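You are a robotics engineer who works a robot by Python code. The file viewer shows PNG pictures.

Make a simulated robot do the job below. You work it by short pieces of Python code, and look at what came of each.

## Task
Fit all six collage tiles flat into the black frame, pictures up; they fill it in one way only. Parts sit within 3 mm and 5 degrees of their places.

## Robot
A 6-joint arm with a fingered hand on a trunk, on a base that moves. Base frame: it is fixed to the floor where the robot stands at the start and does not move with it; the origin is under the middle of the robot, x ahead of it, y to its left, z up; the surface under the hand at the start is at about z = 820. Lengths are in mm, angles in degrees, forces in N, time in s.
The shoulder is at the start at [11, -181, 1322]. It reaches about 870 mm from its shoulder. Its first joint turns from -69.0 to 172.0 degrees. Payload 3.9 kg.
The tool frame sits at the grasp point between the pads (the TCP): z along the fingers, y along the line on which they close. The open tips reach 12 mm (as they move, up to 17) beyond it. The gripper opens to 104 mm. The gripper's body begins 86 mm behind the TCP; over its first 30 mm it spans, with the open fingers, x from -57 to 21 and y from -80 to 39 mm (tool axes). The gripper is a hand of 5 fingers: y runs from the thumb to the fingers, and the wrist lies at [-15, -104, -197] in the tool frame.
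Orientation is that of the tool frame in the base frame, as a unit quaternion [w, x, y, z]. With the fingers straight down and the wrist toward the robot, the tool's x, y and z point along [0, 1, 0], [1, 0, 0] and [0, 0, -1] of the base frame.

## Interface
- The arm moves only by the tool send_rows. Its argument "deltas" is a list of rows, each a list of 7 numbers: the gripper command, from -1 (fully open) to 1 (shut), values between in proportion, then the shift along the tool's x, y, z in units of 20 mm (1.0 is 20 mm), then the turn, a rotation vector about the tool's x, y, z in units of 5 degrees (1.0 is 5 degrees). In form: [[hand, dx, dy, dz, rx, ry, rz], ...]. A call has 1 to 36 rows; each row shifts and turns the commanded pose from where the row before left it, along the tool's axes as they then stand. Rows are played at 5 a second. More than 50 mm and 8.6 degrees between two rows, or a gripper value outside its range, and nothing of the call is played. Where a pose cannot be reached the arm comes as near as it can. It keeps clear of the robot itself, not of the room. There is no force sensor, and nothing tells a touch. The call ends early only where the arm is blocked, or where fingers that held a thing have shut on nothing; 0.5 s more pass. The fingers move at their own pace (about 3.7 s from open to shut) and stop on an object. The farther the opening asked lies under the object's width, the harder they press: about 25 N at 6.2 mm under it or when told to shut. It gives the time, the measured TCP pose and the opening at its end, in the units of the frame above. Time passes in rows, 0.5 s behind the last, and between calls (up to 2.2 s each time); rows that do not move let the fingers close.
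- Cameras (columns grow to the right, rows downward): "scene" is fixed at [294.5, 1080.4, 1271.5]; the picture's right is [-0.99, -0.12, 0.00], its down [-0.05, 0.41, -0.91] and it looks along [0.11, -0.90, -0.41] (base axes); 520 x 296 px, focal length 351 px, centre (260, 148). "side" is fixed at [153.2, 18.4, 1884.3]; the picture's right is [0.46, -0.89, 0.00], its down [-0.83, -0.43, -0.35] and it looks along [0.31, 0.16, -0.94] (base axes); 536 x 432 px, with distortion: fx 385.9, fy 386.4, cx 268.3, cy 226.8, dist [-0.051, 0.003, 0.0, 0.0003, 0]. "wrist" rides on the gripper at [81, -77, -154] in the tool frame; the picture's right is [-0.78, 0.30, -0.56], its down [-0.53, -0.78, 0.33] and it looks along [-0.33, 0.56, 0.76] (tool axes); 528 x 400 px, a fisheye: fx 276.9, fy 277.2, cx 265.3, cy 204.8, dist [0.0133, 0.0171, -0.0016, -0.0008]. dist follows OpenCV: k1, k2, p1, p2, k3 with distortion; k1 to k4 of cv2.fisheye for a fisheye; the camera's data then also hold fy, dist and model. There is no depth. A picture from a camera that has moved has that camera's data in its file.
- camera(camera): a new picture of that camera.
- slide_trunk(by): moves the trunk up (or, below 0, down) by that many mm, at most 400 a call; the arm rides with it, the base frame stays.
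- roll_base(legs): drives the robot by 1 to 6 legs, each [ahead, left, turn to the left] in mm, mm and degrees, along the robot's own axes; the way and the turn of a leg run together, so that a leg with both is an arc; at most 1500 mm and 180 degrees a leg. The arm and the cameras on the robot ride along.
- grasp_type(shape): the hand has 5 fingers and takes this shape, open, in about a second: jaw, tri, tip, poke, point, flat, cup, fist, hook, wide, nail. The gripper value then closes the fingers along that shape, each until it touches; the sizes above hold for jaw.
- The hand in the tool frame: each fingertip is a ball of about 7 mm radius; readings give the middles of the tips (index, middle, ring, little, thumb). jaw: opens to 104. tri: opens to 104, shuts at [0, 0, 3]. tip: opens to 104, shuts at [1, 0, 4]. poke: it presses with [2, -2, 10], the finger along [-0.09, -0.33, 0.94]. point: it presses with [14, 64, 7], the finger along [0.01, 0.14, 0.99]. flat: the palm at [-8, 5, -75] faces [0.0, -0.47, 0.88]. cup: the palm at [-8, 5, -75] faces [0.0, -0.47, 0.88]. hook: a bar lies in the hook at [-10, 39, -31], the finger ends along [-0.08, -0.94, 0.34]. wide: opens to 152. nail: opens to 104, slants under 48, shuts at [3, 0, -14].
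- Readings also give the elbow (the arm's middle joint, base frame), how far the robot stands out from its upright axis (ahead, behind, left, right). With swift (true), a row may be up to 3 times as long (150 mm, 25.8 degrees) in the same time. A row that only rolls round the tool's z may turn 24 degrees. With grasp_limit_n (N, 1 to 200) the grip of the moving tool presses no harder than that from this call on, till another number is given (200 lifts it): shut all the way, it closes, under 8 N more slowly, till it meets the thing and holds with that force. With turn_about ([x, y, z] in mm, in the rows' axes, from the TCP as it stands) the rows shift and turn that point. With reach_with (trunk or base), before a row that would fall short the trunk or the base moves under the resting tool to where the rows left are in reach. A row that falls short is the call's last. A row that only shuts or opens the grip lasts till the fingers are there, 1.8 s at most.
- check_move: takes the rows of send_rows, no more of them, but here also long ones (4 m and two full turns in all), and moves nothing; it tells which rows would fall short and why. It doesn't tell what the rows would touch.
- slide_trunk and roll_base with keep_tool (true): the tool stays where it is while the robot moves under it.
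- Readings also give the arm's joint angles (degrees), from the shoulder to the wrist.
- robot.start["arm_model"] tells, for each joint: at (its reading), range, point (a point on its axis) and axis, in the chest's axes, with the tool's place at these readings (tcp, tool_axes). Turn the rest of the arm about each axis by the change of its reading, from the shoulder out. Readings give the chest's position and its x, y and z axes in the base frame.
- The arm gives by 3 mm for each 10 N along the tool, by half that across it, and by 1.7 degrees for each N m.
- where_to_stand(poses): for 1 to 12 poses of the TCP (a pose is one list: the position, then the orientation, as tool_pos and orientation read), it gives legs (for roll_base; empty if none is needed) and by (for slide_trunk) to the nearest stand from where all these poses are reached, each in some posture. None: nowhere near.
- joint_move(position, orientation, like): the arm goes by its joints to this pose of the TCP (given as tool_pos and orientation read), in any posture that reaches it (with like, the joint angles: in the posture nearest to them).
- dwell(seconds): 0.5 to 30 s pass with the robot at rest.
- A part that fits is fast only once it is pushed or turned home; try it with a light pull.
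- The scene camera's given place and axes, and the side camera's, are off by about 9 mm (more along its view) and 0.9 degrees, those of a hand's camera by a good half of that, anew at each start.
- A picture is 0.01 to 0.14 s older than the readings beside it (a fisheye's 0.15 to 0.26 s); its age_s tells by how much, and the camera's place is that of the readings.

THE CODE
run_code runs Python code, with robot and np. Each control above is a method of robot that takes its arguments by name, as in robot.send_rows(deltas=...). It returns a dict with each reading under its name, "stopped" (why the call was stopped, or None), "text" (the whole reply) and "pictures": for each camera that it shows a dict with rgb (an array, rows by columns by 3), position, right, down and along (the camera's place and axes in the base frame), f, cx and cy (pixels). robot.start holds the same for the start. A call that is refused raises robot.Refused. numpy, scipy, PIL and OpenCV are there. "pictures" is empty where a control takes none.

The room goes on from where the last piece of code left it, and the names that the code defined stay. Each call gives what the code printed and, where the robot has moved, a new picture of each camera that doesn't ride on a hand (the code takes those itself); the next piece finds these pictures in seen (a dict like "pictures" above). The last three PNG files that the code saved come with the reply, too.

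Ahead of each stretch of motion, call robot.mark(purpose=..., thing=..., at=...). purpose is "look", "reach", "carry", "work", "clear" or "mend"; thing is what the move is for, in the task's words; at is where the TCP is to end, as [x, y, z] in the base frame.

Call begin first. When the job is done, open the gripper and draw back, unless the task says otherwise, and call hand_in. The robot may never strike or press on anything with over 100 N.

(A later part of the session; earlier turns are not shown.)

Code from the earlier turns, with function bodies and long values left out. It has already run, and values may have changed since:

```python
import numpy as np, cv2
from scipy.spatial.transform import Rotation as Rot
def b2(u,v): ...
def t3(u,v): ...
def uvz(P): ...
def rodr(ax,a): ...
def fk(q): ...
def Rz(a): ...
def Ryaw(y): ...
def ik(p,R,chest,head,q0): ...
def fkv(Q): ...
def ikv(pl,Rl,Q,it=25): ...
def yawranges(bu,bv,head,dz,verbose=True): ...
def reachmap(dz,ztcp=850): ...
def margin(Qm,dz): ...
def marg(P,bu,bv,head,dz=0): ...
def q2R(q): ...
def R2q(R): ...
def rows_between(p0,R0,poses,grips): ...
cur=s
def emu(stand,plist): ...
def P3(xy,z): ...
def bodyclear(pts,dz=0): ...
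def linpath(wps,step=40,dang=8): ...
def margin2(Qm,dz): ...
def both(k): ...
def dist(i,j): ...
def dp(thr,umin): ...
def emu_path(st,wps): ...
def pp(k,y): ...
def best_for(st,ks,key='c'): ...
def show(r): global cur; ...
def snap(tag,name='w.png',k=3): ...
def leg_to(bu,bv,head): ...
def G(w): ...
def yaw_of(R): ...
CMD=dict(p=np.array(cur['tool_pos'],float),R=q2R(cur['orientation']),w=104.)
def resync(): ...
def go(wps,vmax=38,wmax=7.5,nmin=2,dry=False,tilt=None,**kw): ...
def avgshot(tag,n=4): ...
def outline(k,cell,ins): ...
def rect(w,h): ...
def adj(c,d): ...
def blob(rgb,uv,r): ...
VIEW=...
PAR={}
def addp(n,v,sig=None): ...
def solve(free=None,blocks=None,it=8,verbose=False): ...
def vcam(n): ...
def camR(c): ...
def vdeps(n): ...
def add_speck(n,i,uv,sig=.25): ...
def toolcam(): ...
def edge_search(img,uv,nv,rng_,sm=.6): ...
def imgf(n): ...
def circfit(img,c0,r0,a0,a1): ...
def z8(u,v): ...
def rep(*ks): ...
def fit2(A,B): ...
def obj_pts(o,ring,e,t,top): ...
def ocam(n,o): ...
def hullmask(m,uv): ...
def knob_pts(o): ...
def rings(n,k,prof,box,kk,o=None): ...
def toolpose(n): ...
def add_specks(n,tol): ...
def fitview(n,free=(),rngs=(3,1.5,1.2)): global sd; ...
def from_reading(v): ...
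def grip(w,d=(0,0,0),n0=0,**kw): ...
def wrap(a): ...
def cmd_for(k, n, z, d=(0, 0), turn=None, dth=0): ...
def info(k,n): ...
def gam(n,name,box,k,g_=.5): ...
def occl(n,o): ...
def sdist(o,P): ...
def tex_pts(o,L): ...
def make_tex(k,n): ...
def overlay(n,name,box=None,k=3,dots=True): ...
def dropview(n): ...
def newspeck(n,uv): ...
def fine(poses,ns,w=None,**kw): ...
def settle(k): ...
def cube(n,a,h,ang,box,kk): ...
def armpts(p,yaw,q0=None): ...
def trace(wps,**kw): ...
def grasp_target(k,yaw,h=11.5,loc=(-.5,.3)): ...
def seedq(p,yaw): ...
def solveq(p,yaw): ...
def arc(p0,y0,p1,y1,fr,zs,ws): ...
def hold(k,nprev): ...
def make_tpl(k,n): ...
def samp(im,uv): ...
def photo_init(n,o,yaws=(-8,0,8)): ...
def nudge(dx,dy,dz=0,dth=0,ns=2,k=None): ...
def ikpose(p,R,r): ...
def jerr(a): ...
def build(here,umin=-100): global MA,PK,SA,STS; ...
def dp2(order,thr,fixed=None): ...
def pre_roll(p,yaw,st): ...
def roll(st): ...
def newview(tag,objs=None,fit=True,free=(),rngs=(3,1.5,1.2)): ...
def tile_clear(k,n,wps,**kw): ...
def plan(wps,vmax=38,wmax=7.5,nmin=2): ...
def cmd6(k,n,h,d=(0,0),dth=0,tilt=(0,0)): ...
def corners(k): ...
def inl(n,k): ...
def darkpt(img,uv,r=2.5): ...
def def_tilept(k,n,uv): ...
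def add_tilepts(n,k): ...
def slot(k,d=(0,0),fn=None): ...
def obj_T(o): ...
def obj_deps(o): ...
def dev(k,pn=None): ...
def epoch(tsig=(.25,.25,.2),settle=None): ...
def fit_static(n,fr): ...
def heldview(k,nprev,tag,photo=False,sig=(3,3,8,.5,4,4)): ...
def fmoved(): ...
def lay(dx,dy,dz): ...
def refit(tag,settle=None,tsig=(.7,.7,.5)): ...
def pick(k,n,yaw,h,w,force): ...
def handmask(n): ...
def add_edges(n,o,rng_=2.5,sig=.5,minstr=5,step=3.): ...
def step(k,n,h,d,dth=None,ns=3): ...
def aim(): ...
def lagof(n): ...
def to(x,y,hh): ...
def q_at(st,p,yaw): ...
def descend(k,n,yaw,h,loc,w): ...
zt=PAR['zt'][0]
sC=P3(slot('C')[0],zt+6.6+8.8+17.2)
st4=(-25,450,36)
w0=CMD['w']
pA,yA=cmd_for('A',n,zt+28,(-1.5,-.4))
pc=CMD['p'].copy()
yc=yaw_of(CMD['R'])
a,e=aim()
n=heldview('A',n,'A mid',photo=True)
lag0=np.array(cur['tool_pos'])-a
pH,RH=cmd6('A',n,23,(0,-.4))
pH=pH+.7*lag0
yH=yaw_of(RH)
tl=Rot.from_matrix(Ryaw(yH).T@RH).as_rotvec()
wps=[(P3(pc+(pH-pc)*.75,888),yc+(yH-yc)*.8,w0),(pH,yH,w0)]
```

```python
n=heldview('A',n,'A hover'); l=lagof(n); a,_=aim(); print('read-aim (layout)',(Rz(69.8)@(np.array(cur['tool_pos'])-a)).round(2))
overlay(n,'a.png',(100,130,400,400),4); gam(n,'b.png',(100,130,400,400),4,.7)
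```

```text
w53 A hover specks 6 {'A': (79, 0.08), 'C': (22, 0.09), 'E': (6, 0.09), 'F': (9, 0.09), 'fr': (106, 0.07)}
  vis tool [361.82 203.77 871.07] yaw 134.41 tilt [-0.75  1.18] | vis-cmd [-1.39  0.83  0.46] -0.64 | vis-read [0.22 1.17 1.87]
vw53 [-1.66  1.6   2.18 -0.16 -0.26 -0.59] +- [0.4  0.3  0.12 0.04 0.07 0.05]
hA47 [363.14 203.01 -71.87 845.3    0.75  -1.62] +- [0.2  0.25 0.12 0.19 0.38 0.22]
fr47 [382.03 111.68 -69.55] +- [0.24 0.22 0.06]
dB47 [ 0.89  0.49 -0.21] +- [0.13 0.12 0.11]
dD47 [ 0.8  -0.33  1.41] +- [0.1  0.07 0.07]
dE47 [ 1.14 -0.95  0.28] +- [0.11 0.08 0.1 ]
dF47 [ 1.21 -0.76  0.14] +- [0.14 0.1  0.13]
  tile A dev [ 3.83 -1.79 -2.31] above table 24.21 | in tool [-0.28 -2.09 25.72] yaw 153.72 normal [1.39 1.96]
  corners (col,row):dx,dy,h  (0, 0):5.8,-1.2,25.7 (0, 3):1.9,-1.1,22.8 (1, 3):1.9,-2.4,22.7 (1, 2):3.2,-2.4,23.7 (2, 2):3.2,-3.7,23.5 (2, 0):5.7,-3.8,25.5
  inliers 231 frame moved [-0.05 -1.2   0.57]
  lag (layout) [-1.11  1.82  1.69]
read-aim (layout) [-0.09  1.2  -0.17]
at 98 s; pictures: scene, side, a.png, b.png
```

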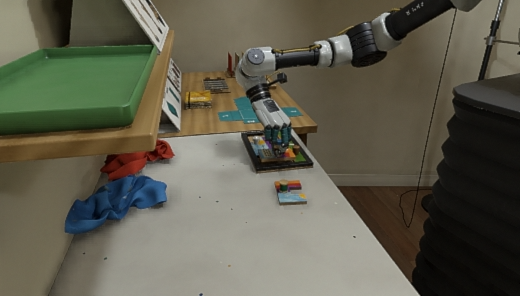

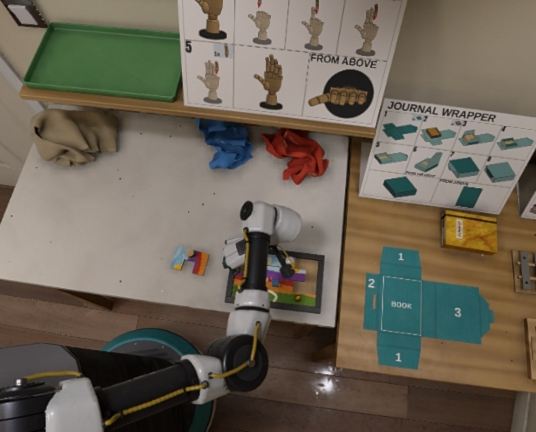

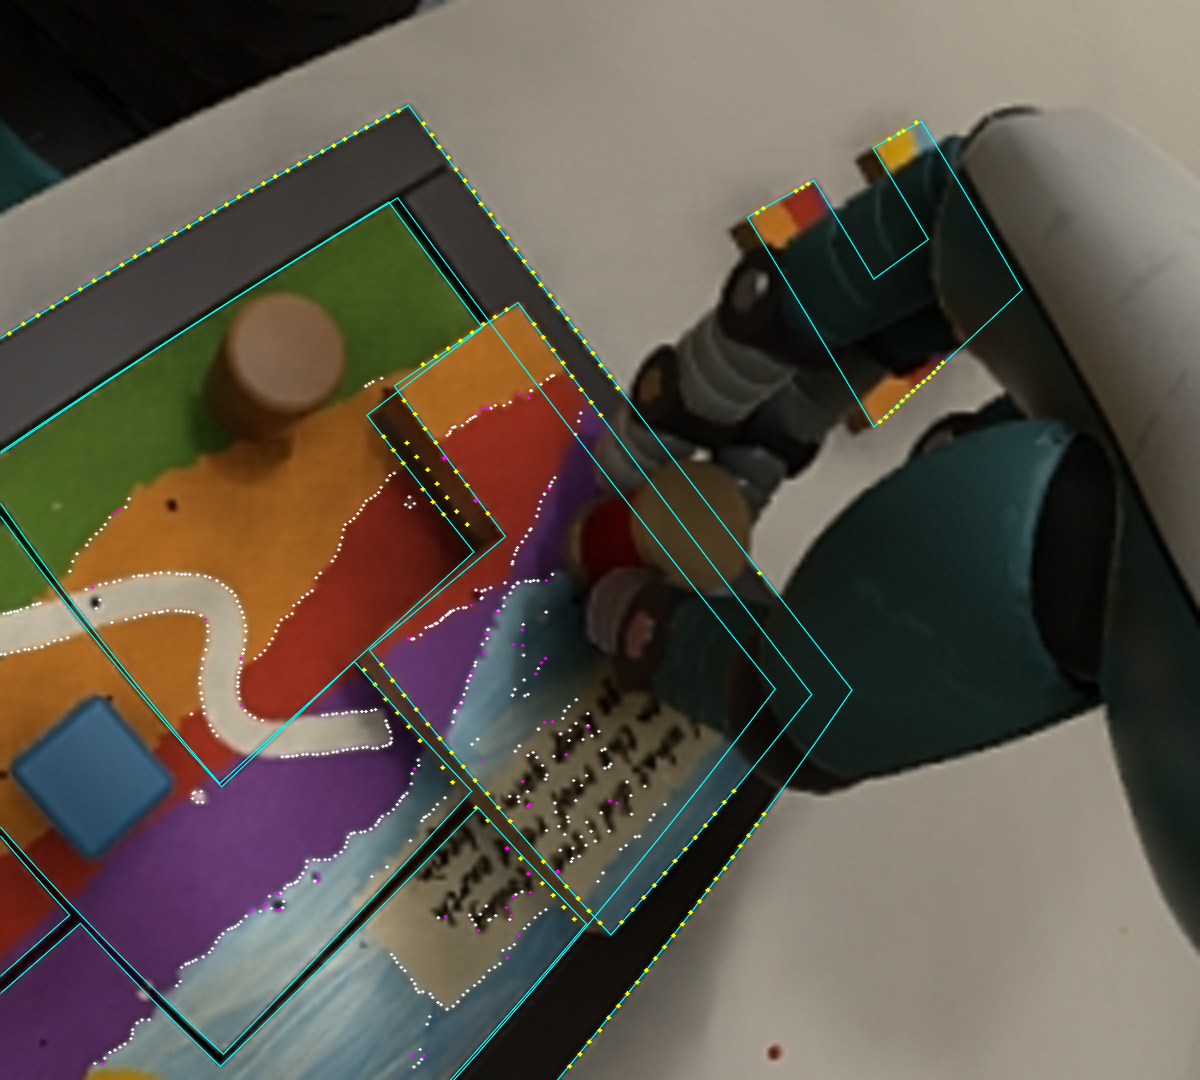

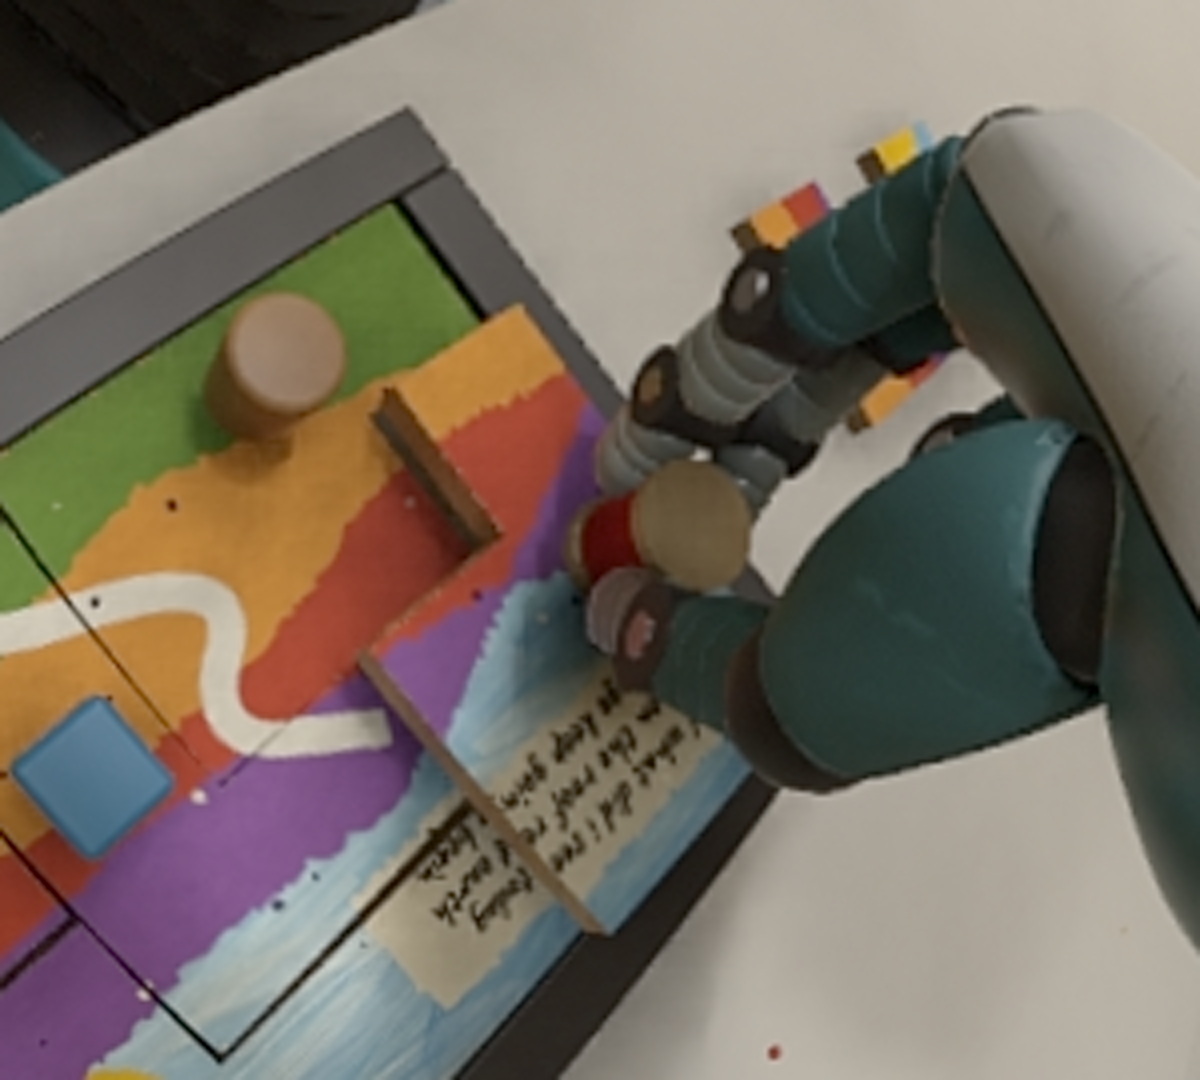

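```python
print(cur['fingertips'],cur['gripper_width'])
n=heldview('A',n,'A hover2'); l=lagof(n); a,_=aim(); print('read-aim (layout)',(Rz(69.8)@(np.array(cur['tool_pos'])-a)).round(2))
print(cur['fingertips'],cur['gripper_width'],cur['clock'])
```

```text
[[9.9, 9.3, 4.7], [-9.4, 10.7, 3.3], [-24.6, -4.1, -66.5], [-37.0, -6.2, -71.5], [1.0, -15.9, 2.9]] 7.4
w54 A hover2 specks 4 {'A': (81, 0.09), 'C': (25, 0.12), 'E': (6, 0.11), 'F': (9, 0.12), 'fr': (106, 0.07)}
  vis tool [361.58 203.99 871.05] yaw 134.31 tilt [-0.71  1.12] | vis-cmd [-1.63  1.05  0.44] -0.75 | vis-read [-0.02  1.39  1.85]
vw54 [-2.21  1.99  2.29 -0.22 -0.3  -0.69] +- [0.49 0.34 0.14 0.06 0.07 0.07]
hA48 [362.91 203.17 -71.96 845.33   0.69  -1.64] +- [0.23 0.25 0.13 0.19 0.38 0.22]
fr48 [381.63 111.82 -69.67] +- [0.3  0.22 0.08]
dB48 [ 0.93  0.56 -0.16] +- [0.13 0.12 0.11]
dD48 [ 0.8  -0.31  1.42] +- [0.11 0.07 0.07]
dE48 [ 1.15 -0.95  0.31] +- [0.11 0.08 0.1 ]
dF48 [ 1.27 -0.73  0.18] +- [0.14 0.1  0.13]
  tile A dev [ 3.83 -1.81 -2.3 ] above table 24.23 | in tool [-0.26 -2.09 25.68] yaw 153.73 normal [1.38 1.94]
  corners (col,row):dx,dy,h  (0, 0):5.8,-1.2,25.7 (0, 3):1.9,-1.1,22.8 (1, 3):1.9,-2.4,22.7 (1, 2):3.2,-2.4,23.7 (2, 2):3.2,-3.7,23.6 (2, 0):5.7,-3.8,25.6
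  inliers 234 frame moved [-0.31 -1.53  0.46]
  lag (layout) [-1.4   1.67  1.67]
read-aim (layout) [-0.09  1.2  -0.17]
[[9.9, 9.3, 4.7], [-9.4, 10.7, 3.3], [-24.6, -4.1, -66.5], [-37.0, -6.2, -71.5], [1.0, -15.9, 2.9]] 7.4 98.1
at 98 s; pictures: scene, side
```

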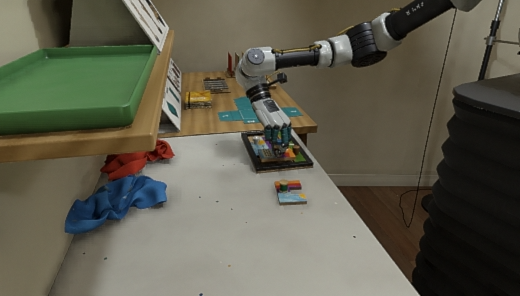

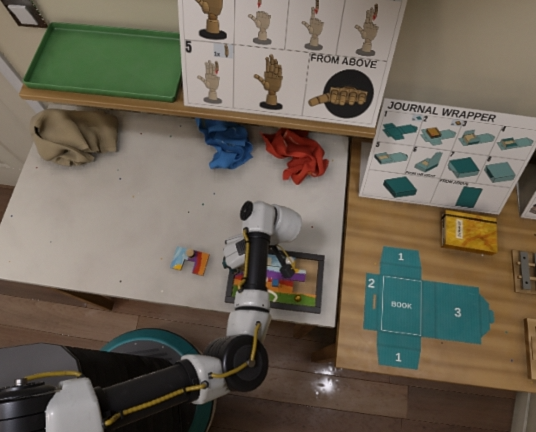

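```python
p1,R1=cmd6('A',n,19,(0,-.4)); p1=p1+lay(0,.6,0)
r=fine([(p1,R1)],[4])
n=heldview('A',n,'A low'); l=lagof(n); a,_=aim(); print('read-aim (layout)',(Rz(69.8)@(np.array(cur['tool_pos'])-a)).round(2))
overlay(n,'a.png',(130,150,370,400),4); gam(n,'b.png',(130,150,370,400),4,.7)
```

```text
t 99.4 pos [361.1, 207.3, 864.3] yaw 137.01 zaxis [-0.0418  0.0058 -0.9991] w 7.4 stopped None base [-169.9, 418.0, 35.9] q [9.6, 51.7, 0.0, 72.3, 86.2, -104.9, -110.3] chestz 1320.2
[[9.9, 9.3, 4.7], [-9.4, 10.7, 3.3], [-24.6, -4.1, -66.5], [-37.0, -6.2, -71.5], [-0.5, -16.0, 2.9]]
w55 A low specks 5 {'A': (83, 0.1), 'C': (7, 0.27), 'F': (9, 0.04), 'fr': (101, 0.1)}
  vis tool [361.61 206.88 864.5 ] yaw 136.99 tilt [-2.32  0.32] | vis-cmd [-2.85 -0.64 -0.88] -0.35 | vis-read [ 0.51 -0.42  0.2 ]
vw55 [ 0.07 -0.08  0.48 -0.14 -0.04 -0.16] +- [0.7  0.37 0.11 0.04 0.07 0.07]
hA49 [362.27 205.88 -69.28 838.78   0.2   -0.06] +- [0.44 0.31 0.13 0.2  0.38 0.22]
fr49 [381.05 111.76 -69.75] +- [0.51 0.29 0.08]
dB49 [ 0.88  0.54 -0.19] +- [0.13 0.11 0.09]
dD49 [ 0.78 -0.33  1.4 ] +- [0.1  0.07 0.07]
dE49 [ 1.12 -0.97  0.32] +- [0.11 0.08 0.09]
dF49 [ 1.27 -0.77  0.18] +- [0.14 0.11 0.13]
  tile A dev [ 1.2  -1.05  0.47] above table 17.69 | in tool [-0.32 -2.02 25.67] yaw 153.73 normal [1.53 1.83]
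  corners (col,row):dx,dy,h  (0, 0):0.8,-1.2,17.8 (0, 3):1.6,-1.2,17.6 (1, 3):1.6,-0.9,17.5 (1, 2):1.3,-0.9,17.6 (2, 2):1.3,-0.7,17.5 (2, 0):0.8,-0.7,17.7
  inliers 229 frame moved [-0.46 -2.09  0.37]
  lag (layout) [-0.28  0.11  0.31]
read-aim (layout) [-0.84 -0.22  0.11]
at 99 s; pictures: scene, side, a.png, b.png
```

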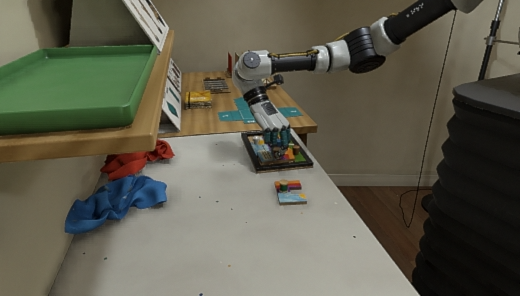

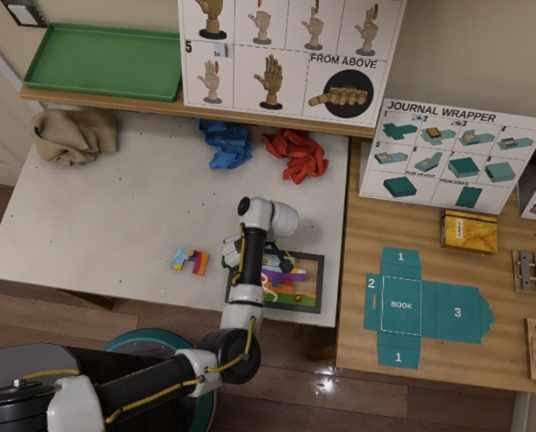

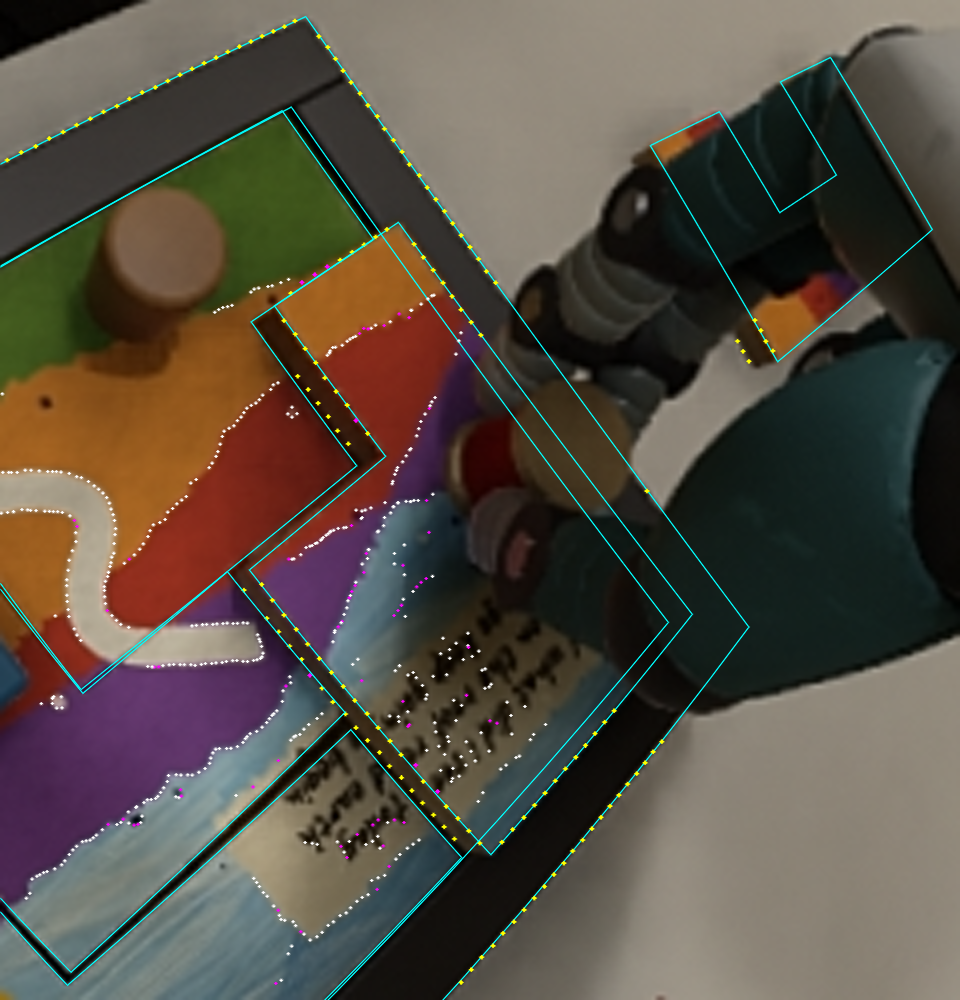

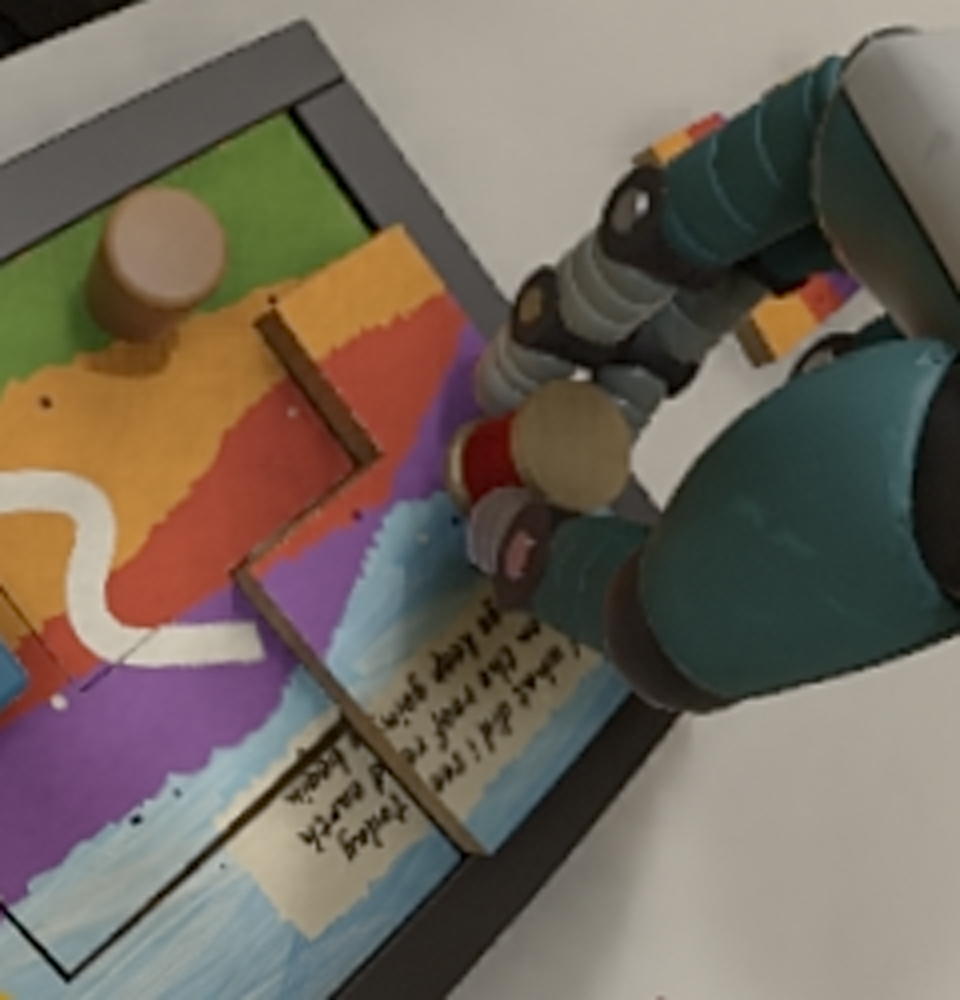

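```python
c0=CMD['p'].copy(); R1=Rz(-.2)@CMD['R']
r=fine([(c0+lay(-1,.6,-1),R1),(c0+lay(-1,.6,-5),R1)],[2,3])
n=heldview('A',n,'A in'); l=lagof(n)
overlay(n,'a.png',(130,150,370,400),4); gam(n,'b.png',(130,150,370,400),4,.7)
```

```text
t 100.7 pos [361.6, 208.0, 859.2] yaw 137.01 zaxis [-0.0418  0.0058 -0.9991] w 8.1 stopped None base [-169.9, 418.0, 35.9] q [10.2, 50.8, 0.0, 71.3, 85.0, -105.0, -110.9] chestz 1320.2
[[9.9, 9.3, 4.7], [-7.6, 9.1, 3.9], [-24.6, -4.1, -66.5], [-37.0, -6.2, -71.5], [-0.5, -16.0, 2.9]]
w56 A in specks 4 {'A': (58, 0.08), 'C': (7, 0.11), 'F': (9, 0.11), 'fr': (100, 0.1)}
  vis tool [361.8  207.83 860.24] yaw 136.92 tilt [-2.43  0.39] | vis-cmd [-2.87 -0.84 -0.15] -0.21 | vis-read [ 0.2  -0.17  1.04]
vw56 [-0.02 -0.15  1.07 -0.02  0.03 -0.14] +- [0.72 0.41 0.11 0.05 0.09 0.07]
hA50 [362.45 206.9  -69.15 834.46   0.15   0.47] +- [0.51 0.35 0.14 0.2  0.44 0.22]
fr50 [380.94 111.35 -69.78] +- [0.62 0.32 0.09]
dB50 [ 0.91  0.59 -0.13] +- [0.13 0.11 0.1 ]
dD50 [ 0.76 -0.3   1.44] +- [0.1  0.08 0.07]
dE50 [ 1.11 -0.97  0.31] +- [0.11 0.08 0.09]
dF50 [ 1.26 -0.7   0.21] +- [0.13 0.11 0.13]
  tile A dev [-0.05 -0.33  0.63] above table 13.36 | in tool [-0.39 -2.03 25.72] yaw 153.93 normal [1.16 1.6 ]
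  corners (col,row):dx,dy,h  (0, 0):-0.6,-0.5,13.1 (0, 3):0.5,-0.5,13.8 (1, 3):0.5,-0.2,13.6 (1, 2):0.1,-0.2,13.4 (2, 2):0.1,0.2,13.2 (2, 0):-0.6,0.2,12.8
  inliers 214 frame moved [-0.11 -2.33  0.34]
  lag (layout) [ 0.22 -0.37  0.74]
at 101 s; pictures: scene, side, a.png, b.png
```

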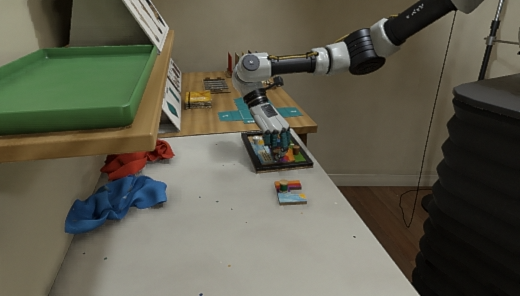

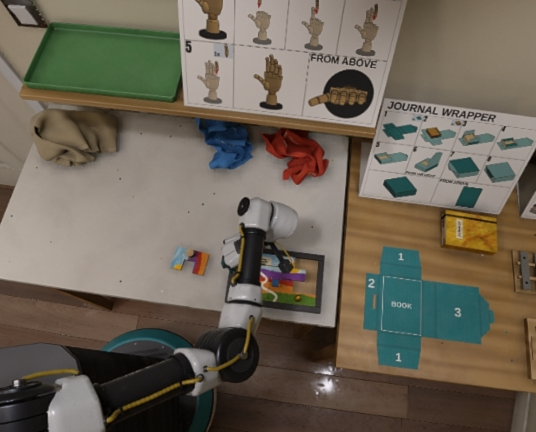

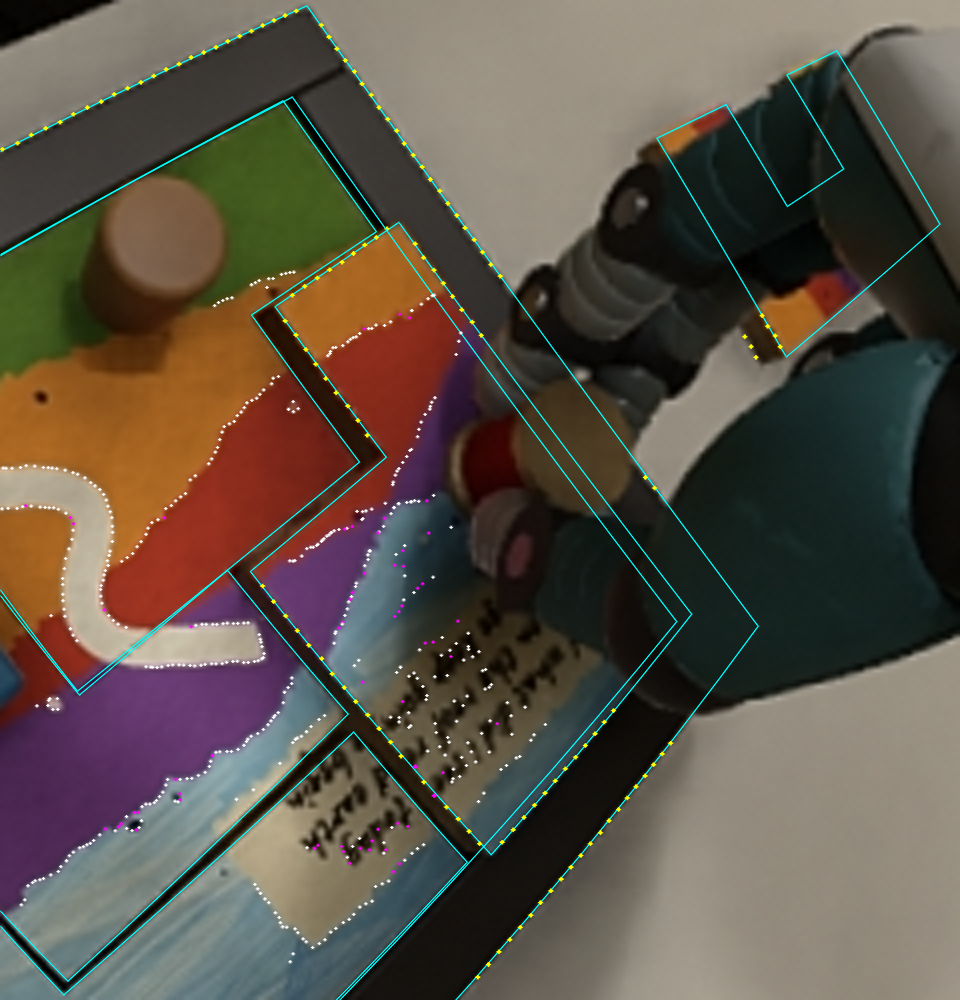

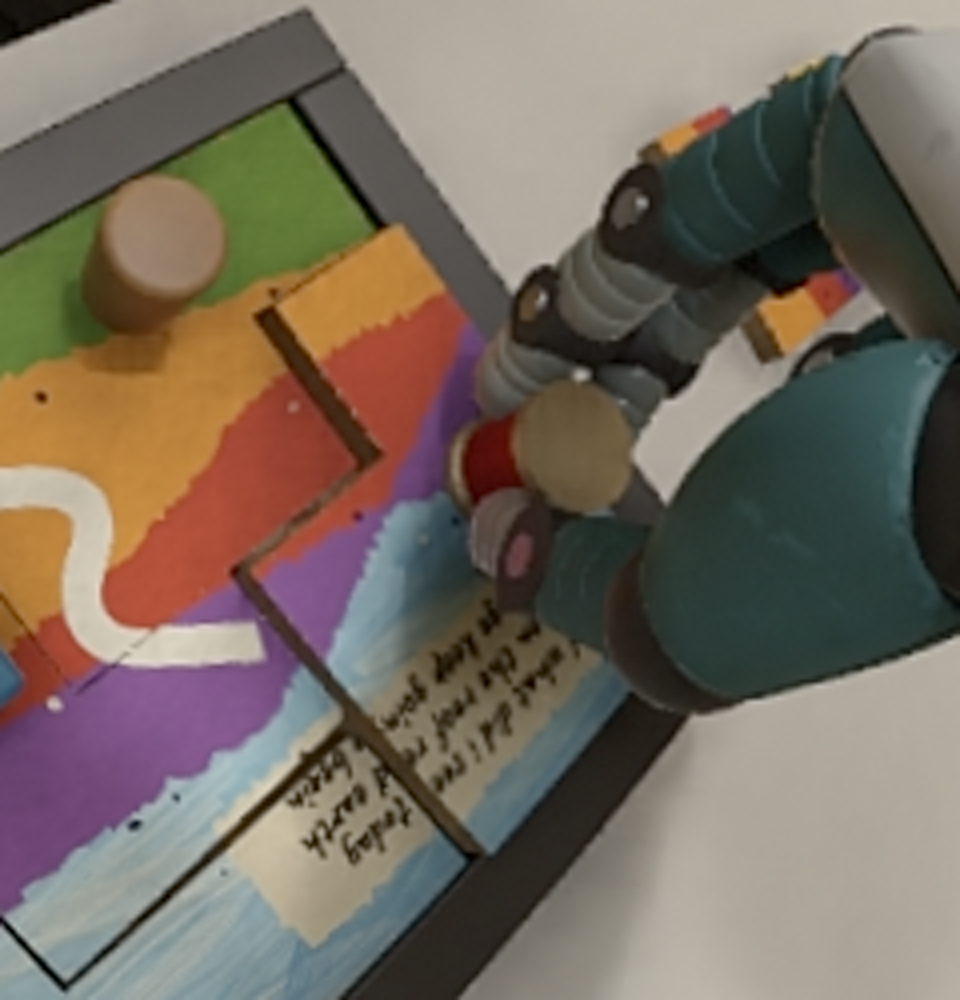

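```python
r=fine([(CMD['p']+lay(0,0,-6.3),CMD['R'])],[3])
n=heldview('A',n,'A down'); l=lagof(n)
gam(n,'b.png',(130,150,370,400),4,.7)
```

```text
t 101.8 pos [363.5, 209.3, 854.2] yaw 137.01 zaxis [-0.0389  0.0092 -0.9992] w 8.2 stopped None base [-169.9, 418.0, 35.9] q [11.2, 49.6, 0.0, 69.6, 83.4, -105.2, -112.0] chestz 1320.2
[[9.9, 9.3, 4.7], [-7.6, 9.1, 3.9], [-24.6, -4.1, -66.5], [-37.0, -6.2, -71.5], [-0.5, -16.0, 2.9]]
w57 A down specks 2 {'A': (58, 0.08), 'C': (7, 0.09), 'F': (9, 0.03), 'fr': (100, 0.1)}
  vis tool [362.49 208.84 853.12] yaw 136.92 tilt [-2.45  0.36] | vis-cmd [-2.19  0.17 -0.97] -0.21 | vis-read [-1.01 -0.46 -1.08]
vw57 [-1.14 -0.31 -0.96 -0.07  0.11 -0.21] +- [0.93 0.53 0.12 0.08 0.09 0.13]
hA51 [363.15 207.71 -69.67 827.46  -0.26   0.2 ] +- [0.64 0.39 0.17 0.2  0.44 0.22]
fr51 [380.87 111.59 -69.82] +- [0.84 0.37 0.14]
dB51 [ 0.85  0.6  -0.12] +- [0.13 0.12 0.11]
dD51 [ 0.73 -0.24  1.46] +- [0.11 0.08 0.07]
dE51 [ 1.14 -0.92  0.35] +- [0.11 0.08 0.09]
dF51 [ 1.25 -0.65  0.2 ] +- [0.13 0.11 0.13]
  tile A dev [-0.34  0.53  0.15] above table 6.37 | in tool [-0.27 -2.17 25.6 ] yaw 153.41 normal [1.08 2.06]
  corners (col,row):dx,dy,h  (0, 0):-0.5,0.5,6.1 (0, 3):-0.2,0.5,6.6 (1, 3):-0.2,0.6,6.6 (1, 2):-0.3,0.6,6.5 (2, 2):-0.3,0.7,6.6 (2, 0):-0.5,0.7,6.3
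  inliers 210 frame moved [-0.36 -2.32  0.3 ]
  lag (layout) [-0.5   0.45 -0.05]
at 102 s; pictures: scene, side, b.png
```

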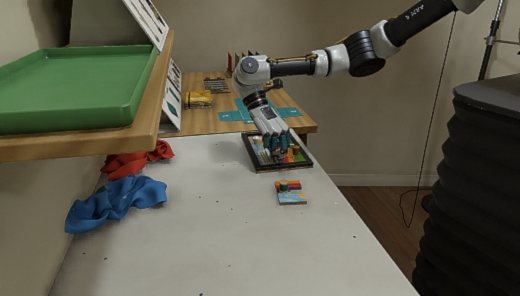

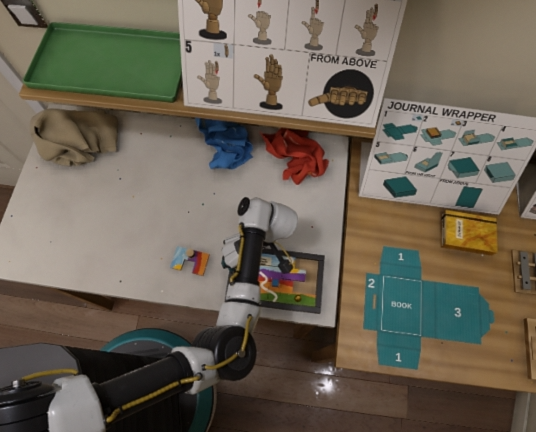

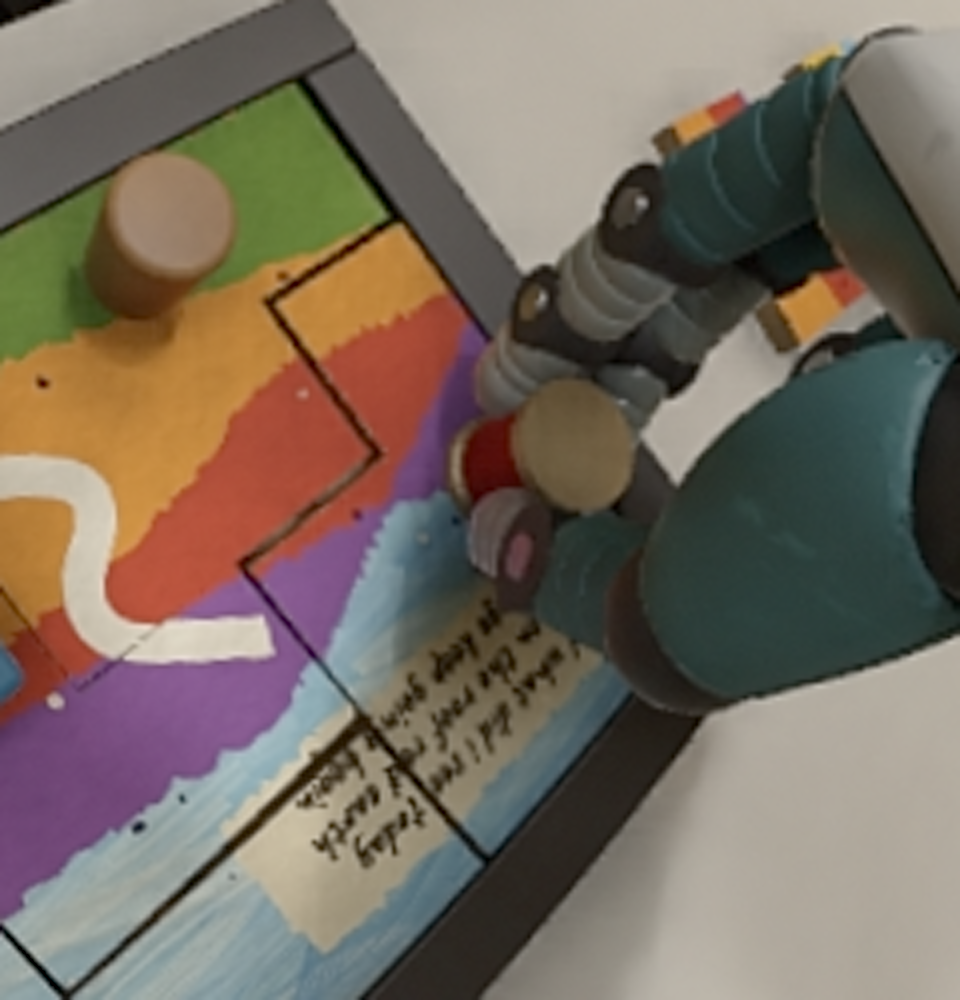

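```python
robot.mark(purpose='clear',thing='text collage tile with the red spool',at=[float(v) for v in np.array(cur['tool_pos'])+[0,0,35]])
r=grip(37)
n=refit('A released',settle='A')
gam(n,'b.png',(100,130,400,400),4,.7)
a,_=aim(); print(a,CMD['p'])
print(PAR['tC'],slot('C'))
for y in (-8,-4,0,5):
    print(y,q_at((-21.4,450.7,35.9),grasp_target('C',y,13.5),y),q_at((-21.4,450.7,35.9),sC,y-83),q_at((-21.4,450.7,35.9),sC+[0,0,45],y-83))
```

```text
t 103.4 pos [363.0, 209.1, 852.9] yaw 136.90 zaxis [-0.0434  0.0095 -0.999 ] w 37.3 stopped None base [-169.9, 418.0, 35.9] q [11.3, 49.5, 0.0, 69.5, 83.3, -105.3, -112.1] chestz 1320.2
[[9.1, 25.4, 3.5], [-8.8, 25.4, 3.6], [-25.4, -5.7, -56.8], [-36.9, -8.9, -62.1], [0.8, -26.7, 3.4]]
w58 A released specks 2 {'C': (2, 0.08), 'F': (9, 0.07), 'fr': (94, 0.12)}
  vis tool [363.36 209.16 852.63] yaw 137.04 tilt [-2.44  0.36] | vis-cmd [-1.31  0.49 -1.45] -0.10 | vis-read [ 0.36  0.06 -0.27]
vw58 [ 0.17  0.12 -0.22 -0.03  0.04 -0.14] +- [0.98 0.68 0.13 0.08 0.1  0.14]
fr52 [381.4  111.63 -69.77] +- [0.87 0.51 0.15]
dA52 [-0.45  0.95 -0.05] +- [0.17 0.12 0.13]
dB52 [ 0.88  0.65 -0.2 ] +- [0.19 0.16 0.14]
dD52 [ 0.77 -0.21  1.46] +- [0.15 0.1  0.08]
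dE52 [ 1.15 -0.94  0.39] +- [0.15 0.09 0.1 ]
dF52 [ 1.3  -0.61  0.22] +- [0.19 0.15 0.17]
{'A': array([-0.45,  0.95, -0.05]), 'B': array([ 0.88,  0.65, -0.2 ]), 'D': array([ 0.77, -0.21,  1.46]), 'E': array([ 1.15, -0.94,  0.39]), 'F': array([ 1.3 , -0.61,  0.22])} frame moved [-0.21 -1.81  0.36]
[362.57594992 208.17990003 853.12538009] [364.67124585 208.66682237 854.08432531]
[332.74958871 350.32880625  13.20896843] (array([429.61307855,  27.0849565 ]), np.float64(-69.765493526083))
-8 [-10.  11. 110. -16. -74.  49.] e0.0 bc50 shelf343 [ -1.  49.  72.  17. -93. 116.] e0.0 bc174 shelf240 [ -6.  57.  81.  26. -98. 120.] e0.0 bc194 shelf227
-4 [-11.  13. 111. -14. -73.  46.] e0.0 bc56 shelf345 [ -4.  50.  75.  18. -91. 115.] e0.0 bc177 shelf247 [ -9.  59.  84.  27. -95. 120.] e0.0 bc199 shelf234
0 [-12.  14. 112. -11. -71.  44.] e0.0 bc63 shelf346 [ -6.  51.  77.  18. -89. 113.] e0.0 bc180 shelf253 [-13.  61.  86.  29. -92. 119.] e0.0 bc204 shelf242
5 [-13.  16. 113.  -7. -69.  40.] e0.0 bc71 shelf348 [-10.  53.  79.  19. -86. 112.] e0.0 bc184 shelf262 [-18.  64.  88.  30. -88. 119.] e0.0 bc212 shelf251
at 103 s; pictures: scene, side, b.png
```

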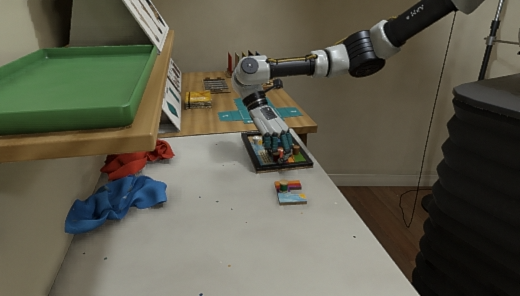

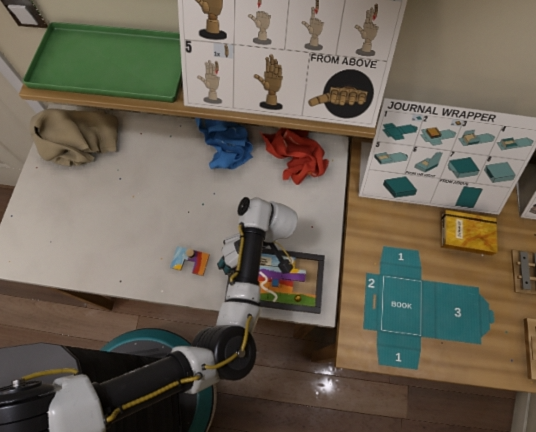

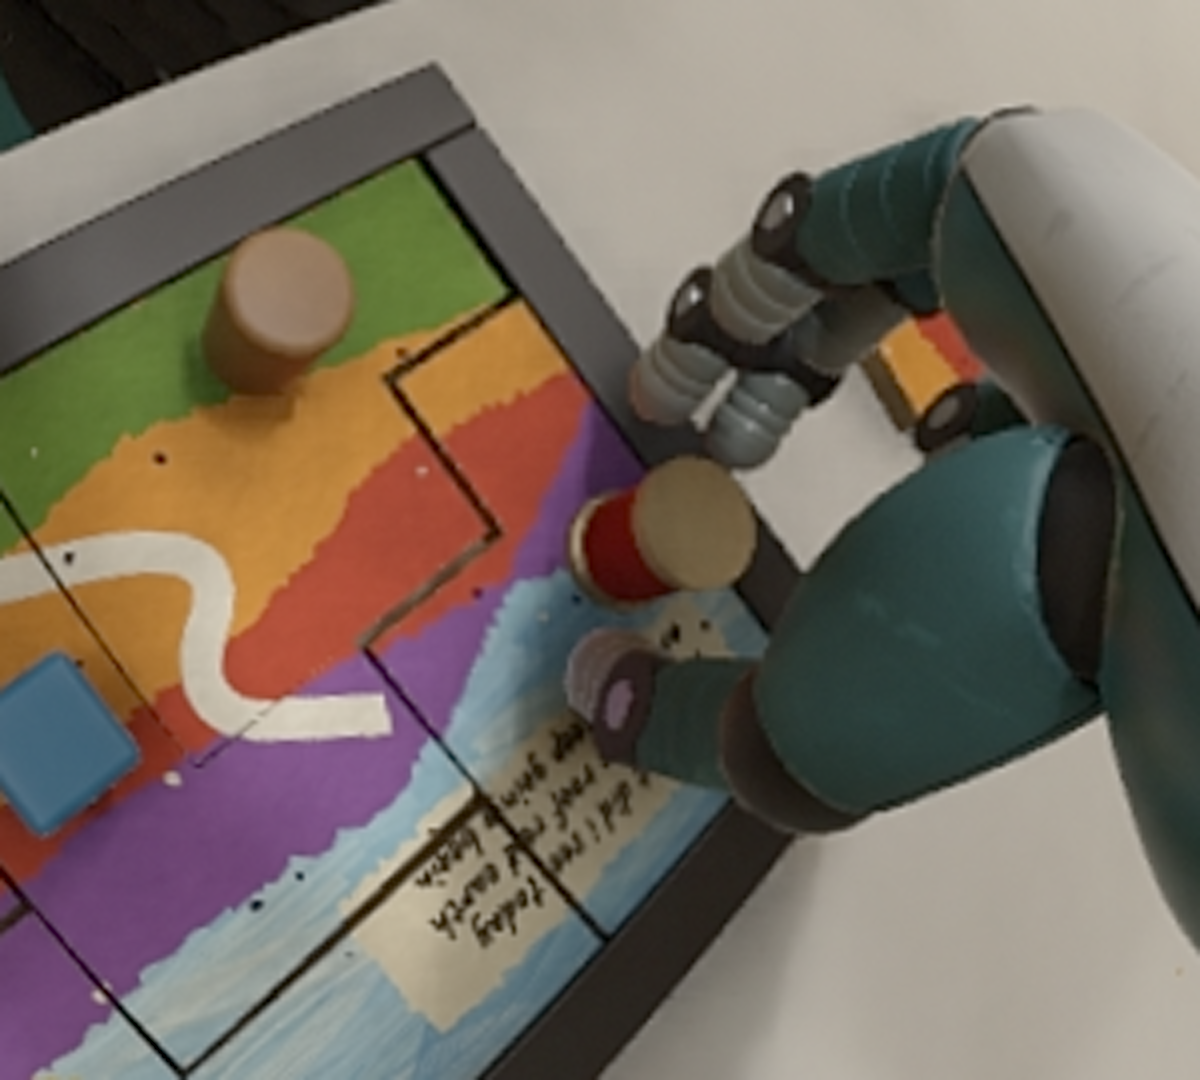

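```python
CMD['p']=a.copy()
p0=CMD['p'].copy(); y0=yaw_of(CMD['R']); yC=0
hC=P3(grasp_target('C',yC,13.5),874)
up=p0+[0,0,30]
wps=[(p0+[0,0,14],y0,37),(up,y0-3,37)]+arc(up,y0-3,hC+[0,0,10],yC,[.25,.5,.78],[889,888,883],[38,40,42])+[(hC,yC,42)]
trace(wps); go(wps,dry=True)
```

```text
[363. 208. 868. 137.  37.] [   7.   53.    0.   75.   87. -102. -110.] 0.0 elbow [ 167.   39. 1127.] wrist [ 473.  -10. 1065.] fore [ 482.   42. 1100.]
[363. 209. 884. 132.  37.] [   4.   58.    0.   79.   93.  -97. -103.] 0.0 elbow [ 158.   21. 1146.] wrist [ 466.  -14. 1081.] fore [ 472.   37. 1117.]
[364. 223. 887. 125.  37.] [  1.  59.   0.  83.  96. -91. -96.] 0.0 elbow [ 151.   14. 1152.] wrist [ 460.   -7. 1084.] fore [ 465.   44. 1120.]
[366. 248. 888. 117.  37.] [ -0.  59.   0.  86.  96. -85. -87.] 0.0 elbow [ 148.   14. 1150.] wrist [ 457.   11. 1085.] fore [ 459.   62. 1122.]
[369. 276. 889. 110.  38.] [ -1.  57.   0.  90.  93. -80. -77.] 0.0 elbow [ 145.   19. 1142.] wrist [ 456.   34. 1086.] fore [ 454.   85. 1122.]
[371. 301. 889. 103.  38.] [ -1.  56.   0.  94.  89. -75. -68.] 0.0 elbow [ 141.   24. 1133.] wrist [ 453.   54. 1086.] fore [ 446.  107. 1121.]
[373. 317. 889.  95.  38.] [ -2.  54.   0.  97.  85. -71. -59.] 0.0 elbow [ 136.   26. 1127.] wrist [ 447.   70. 1086.] fore [ 437.  123. 1118.]
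[376. 333. 889.  88.  39.] [ -3.  52.   0. 100.  79. -67. -49.] 0.0 elbow [ 131.   32. 1117.] wrist [ 441.   87. 1086.] fore [ 428.  141. 1115.]
[378. 348. 889.  81.  39.] [ -4.  50.   0. 103.  72. -65. -40.] 0.0 elbow [ 126.   40. 1105.] wrist [ 435.  103. 1086.] fore [ 419.  159. 1110.]
[380. 359. 888.  74.  40.] [ -4.  47.   0. 105.  65. -63. -30.] 0.0 elbow [ 120.   49. 1094.] wrist [ 428.  118. 1086.] fore [ 410.  175. 1105.]
[380. 365. 888.  66.  40.] [ -5.  45.   0. 107.  57. -62. -21.] 0.0 elbow [ 112.   57. 1084.] wrist [ 419.  131. 1085.] fore [ 399.  189. 1100.]
[379. 368. 887.  59.  41.] [ -6.  42.   0. 109.  49. -61. -12.] 0.0 elbow [ 104.   65. 1074.] wrist [ 409.  143. 1085.] fore [ 389.  202. 1094.]
[378. 371. 887.  52.  41.] [ -7.  39.   0. 111.  41. -62.  -3.] 0.0 elbow [  96.   77. 1062.] wrist [ 399.  156. 1084.] fore [ 379.  215. 1088.]
[375. 373. 886.  44.  42.] [ -8.  36.   0. 112.  33. -63.   5.] 0.0 elbow [  87.   91. 1050.] wrist [ 390.  170. 1083.] fore [ 370.  230. 1082.]
[372. 375. 884.  37.  42.] [ -8.  32.   0. 113.  25. -65.  12.] 0.0 elbow [  80.  108. 1038.] wrist [ 380.  184. 1082.] fore [ 363.  244. 1076.]
[368. 375. 883.  30.  42.] [ -8.  28.   0. 114.  17. -67.  18.] 0.0 elbow [  73.  126. 1027.] wrist [ 372.  198. 1080.] fore [ 357.  258. 1071.]
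[363. 373. 881.  22.  42.] [ -8.  24.   0. 114.  10. -70.  24.] 0.0 elbow [  65.  144. 1018.] wrist [ 363.  211. 1079.] fore [ 350.  271. 1066.]
[355. 368. 879.  15.  42.] [ -9.  21.   0. 115.   3. -72.  30.] 0.0 elbow [  54.  158. 1011.] wrist [ 352.  222. 1076.] fore [ 341.  282. 1061.]
[345. 361. 877.   8.  42.] [-10.  18.   0. 116.  -3. -74.  37.] 0.0 elbow [  43.  170. 1007.] wrist [ 340.  232. 1074.] fore [ 331.  291. 1055.]
[338. 355. 875.   3.  42.] [-11.  17.   0. 116.  -7. -75.  40.] 0.0 elbow [  36.  177. 1004.] wrist [ 332.  237. 1072.] fore [ 325.  296. 1051.]
[334. 352. 874.   1.  42.] [-12.  16.   0. 116.  -9. -76.  42.] 0.0 elbow [  32.  181. 1003.] wrist [ 328.  240. 1072.] fore [ 322.  299. 1049.]
[332. 351. 874.   0.  42.] [-12.  16.   0. 116.  -9. -76.  43.] 0.0 elbow [  30.  182. 1003.] wrist [ 327.  241. 1071.] fore [ 320.  299. 1049.]
22 rows; every row is in reach
[[362.6 208.2 867.9 137.1  37. ]
 [362.7 209.1 884.1 132.   37. ]
 [363.9 223.4 886.5 124.7  37.1]
 [366.2 248.4 888.  117.4  37.3]
 [368.9 276.5 888.7 110.   37.6]
 [371.4 300.5 889.  102.7  37.9]
 [373.5 317.2 889.   95.4  38.2]
 [375.8 333.2 888.8  88.1  38.7]
 [378.  347.5 888.6  80.8  39.1]
 [379.6 358.5 888.3  73.5  39.6]
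 [380.2 364.6 888.   66.2  40. ]
 [379.5 368.1 887.4  58.9  40.5]
 [377.7 371.  886.6  51.6  41. ]
 [375.2 373.3 885.6  44.3  41.5]
 [372.  374.8 884.4  37.   41.9]
 [368.4 375.3 883.   29.7  42. ]
 [363.  373.5 881.4  22.4  42. ]
 [354.9 368.3 879.3  15.1  42. ]
 [344.7 360.7 876.9   7.8  42. ]
 [337.6 355.  875.2   3.2  42. ]
 [333.7 351.9 874.3   0.8  42. ]
 [332.4 350.8 874.    0.   42. ]]
at 103 s; pictures: scene, side
```

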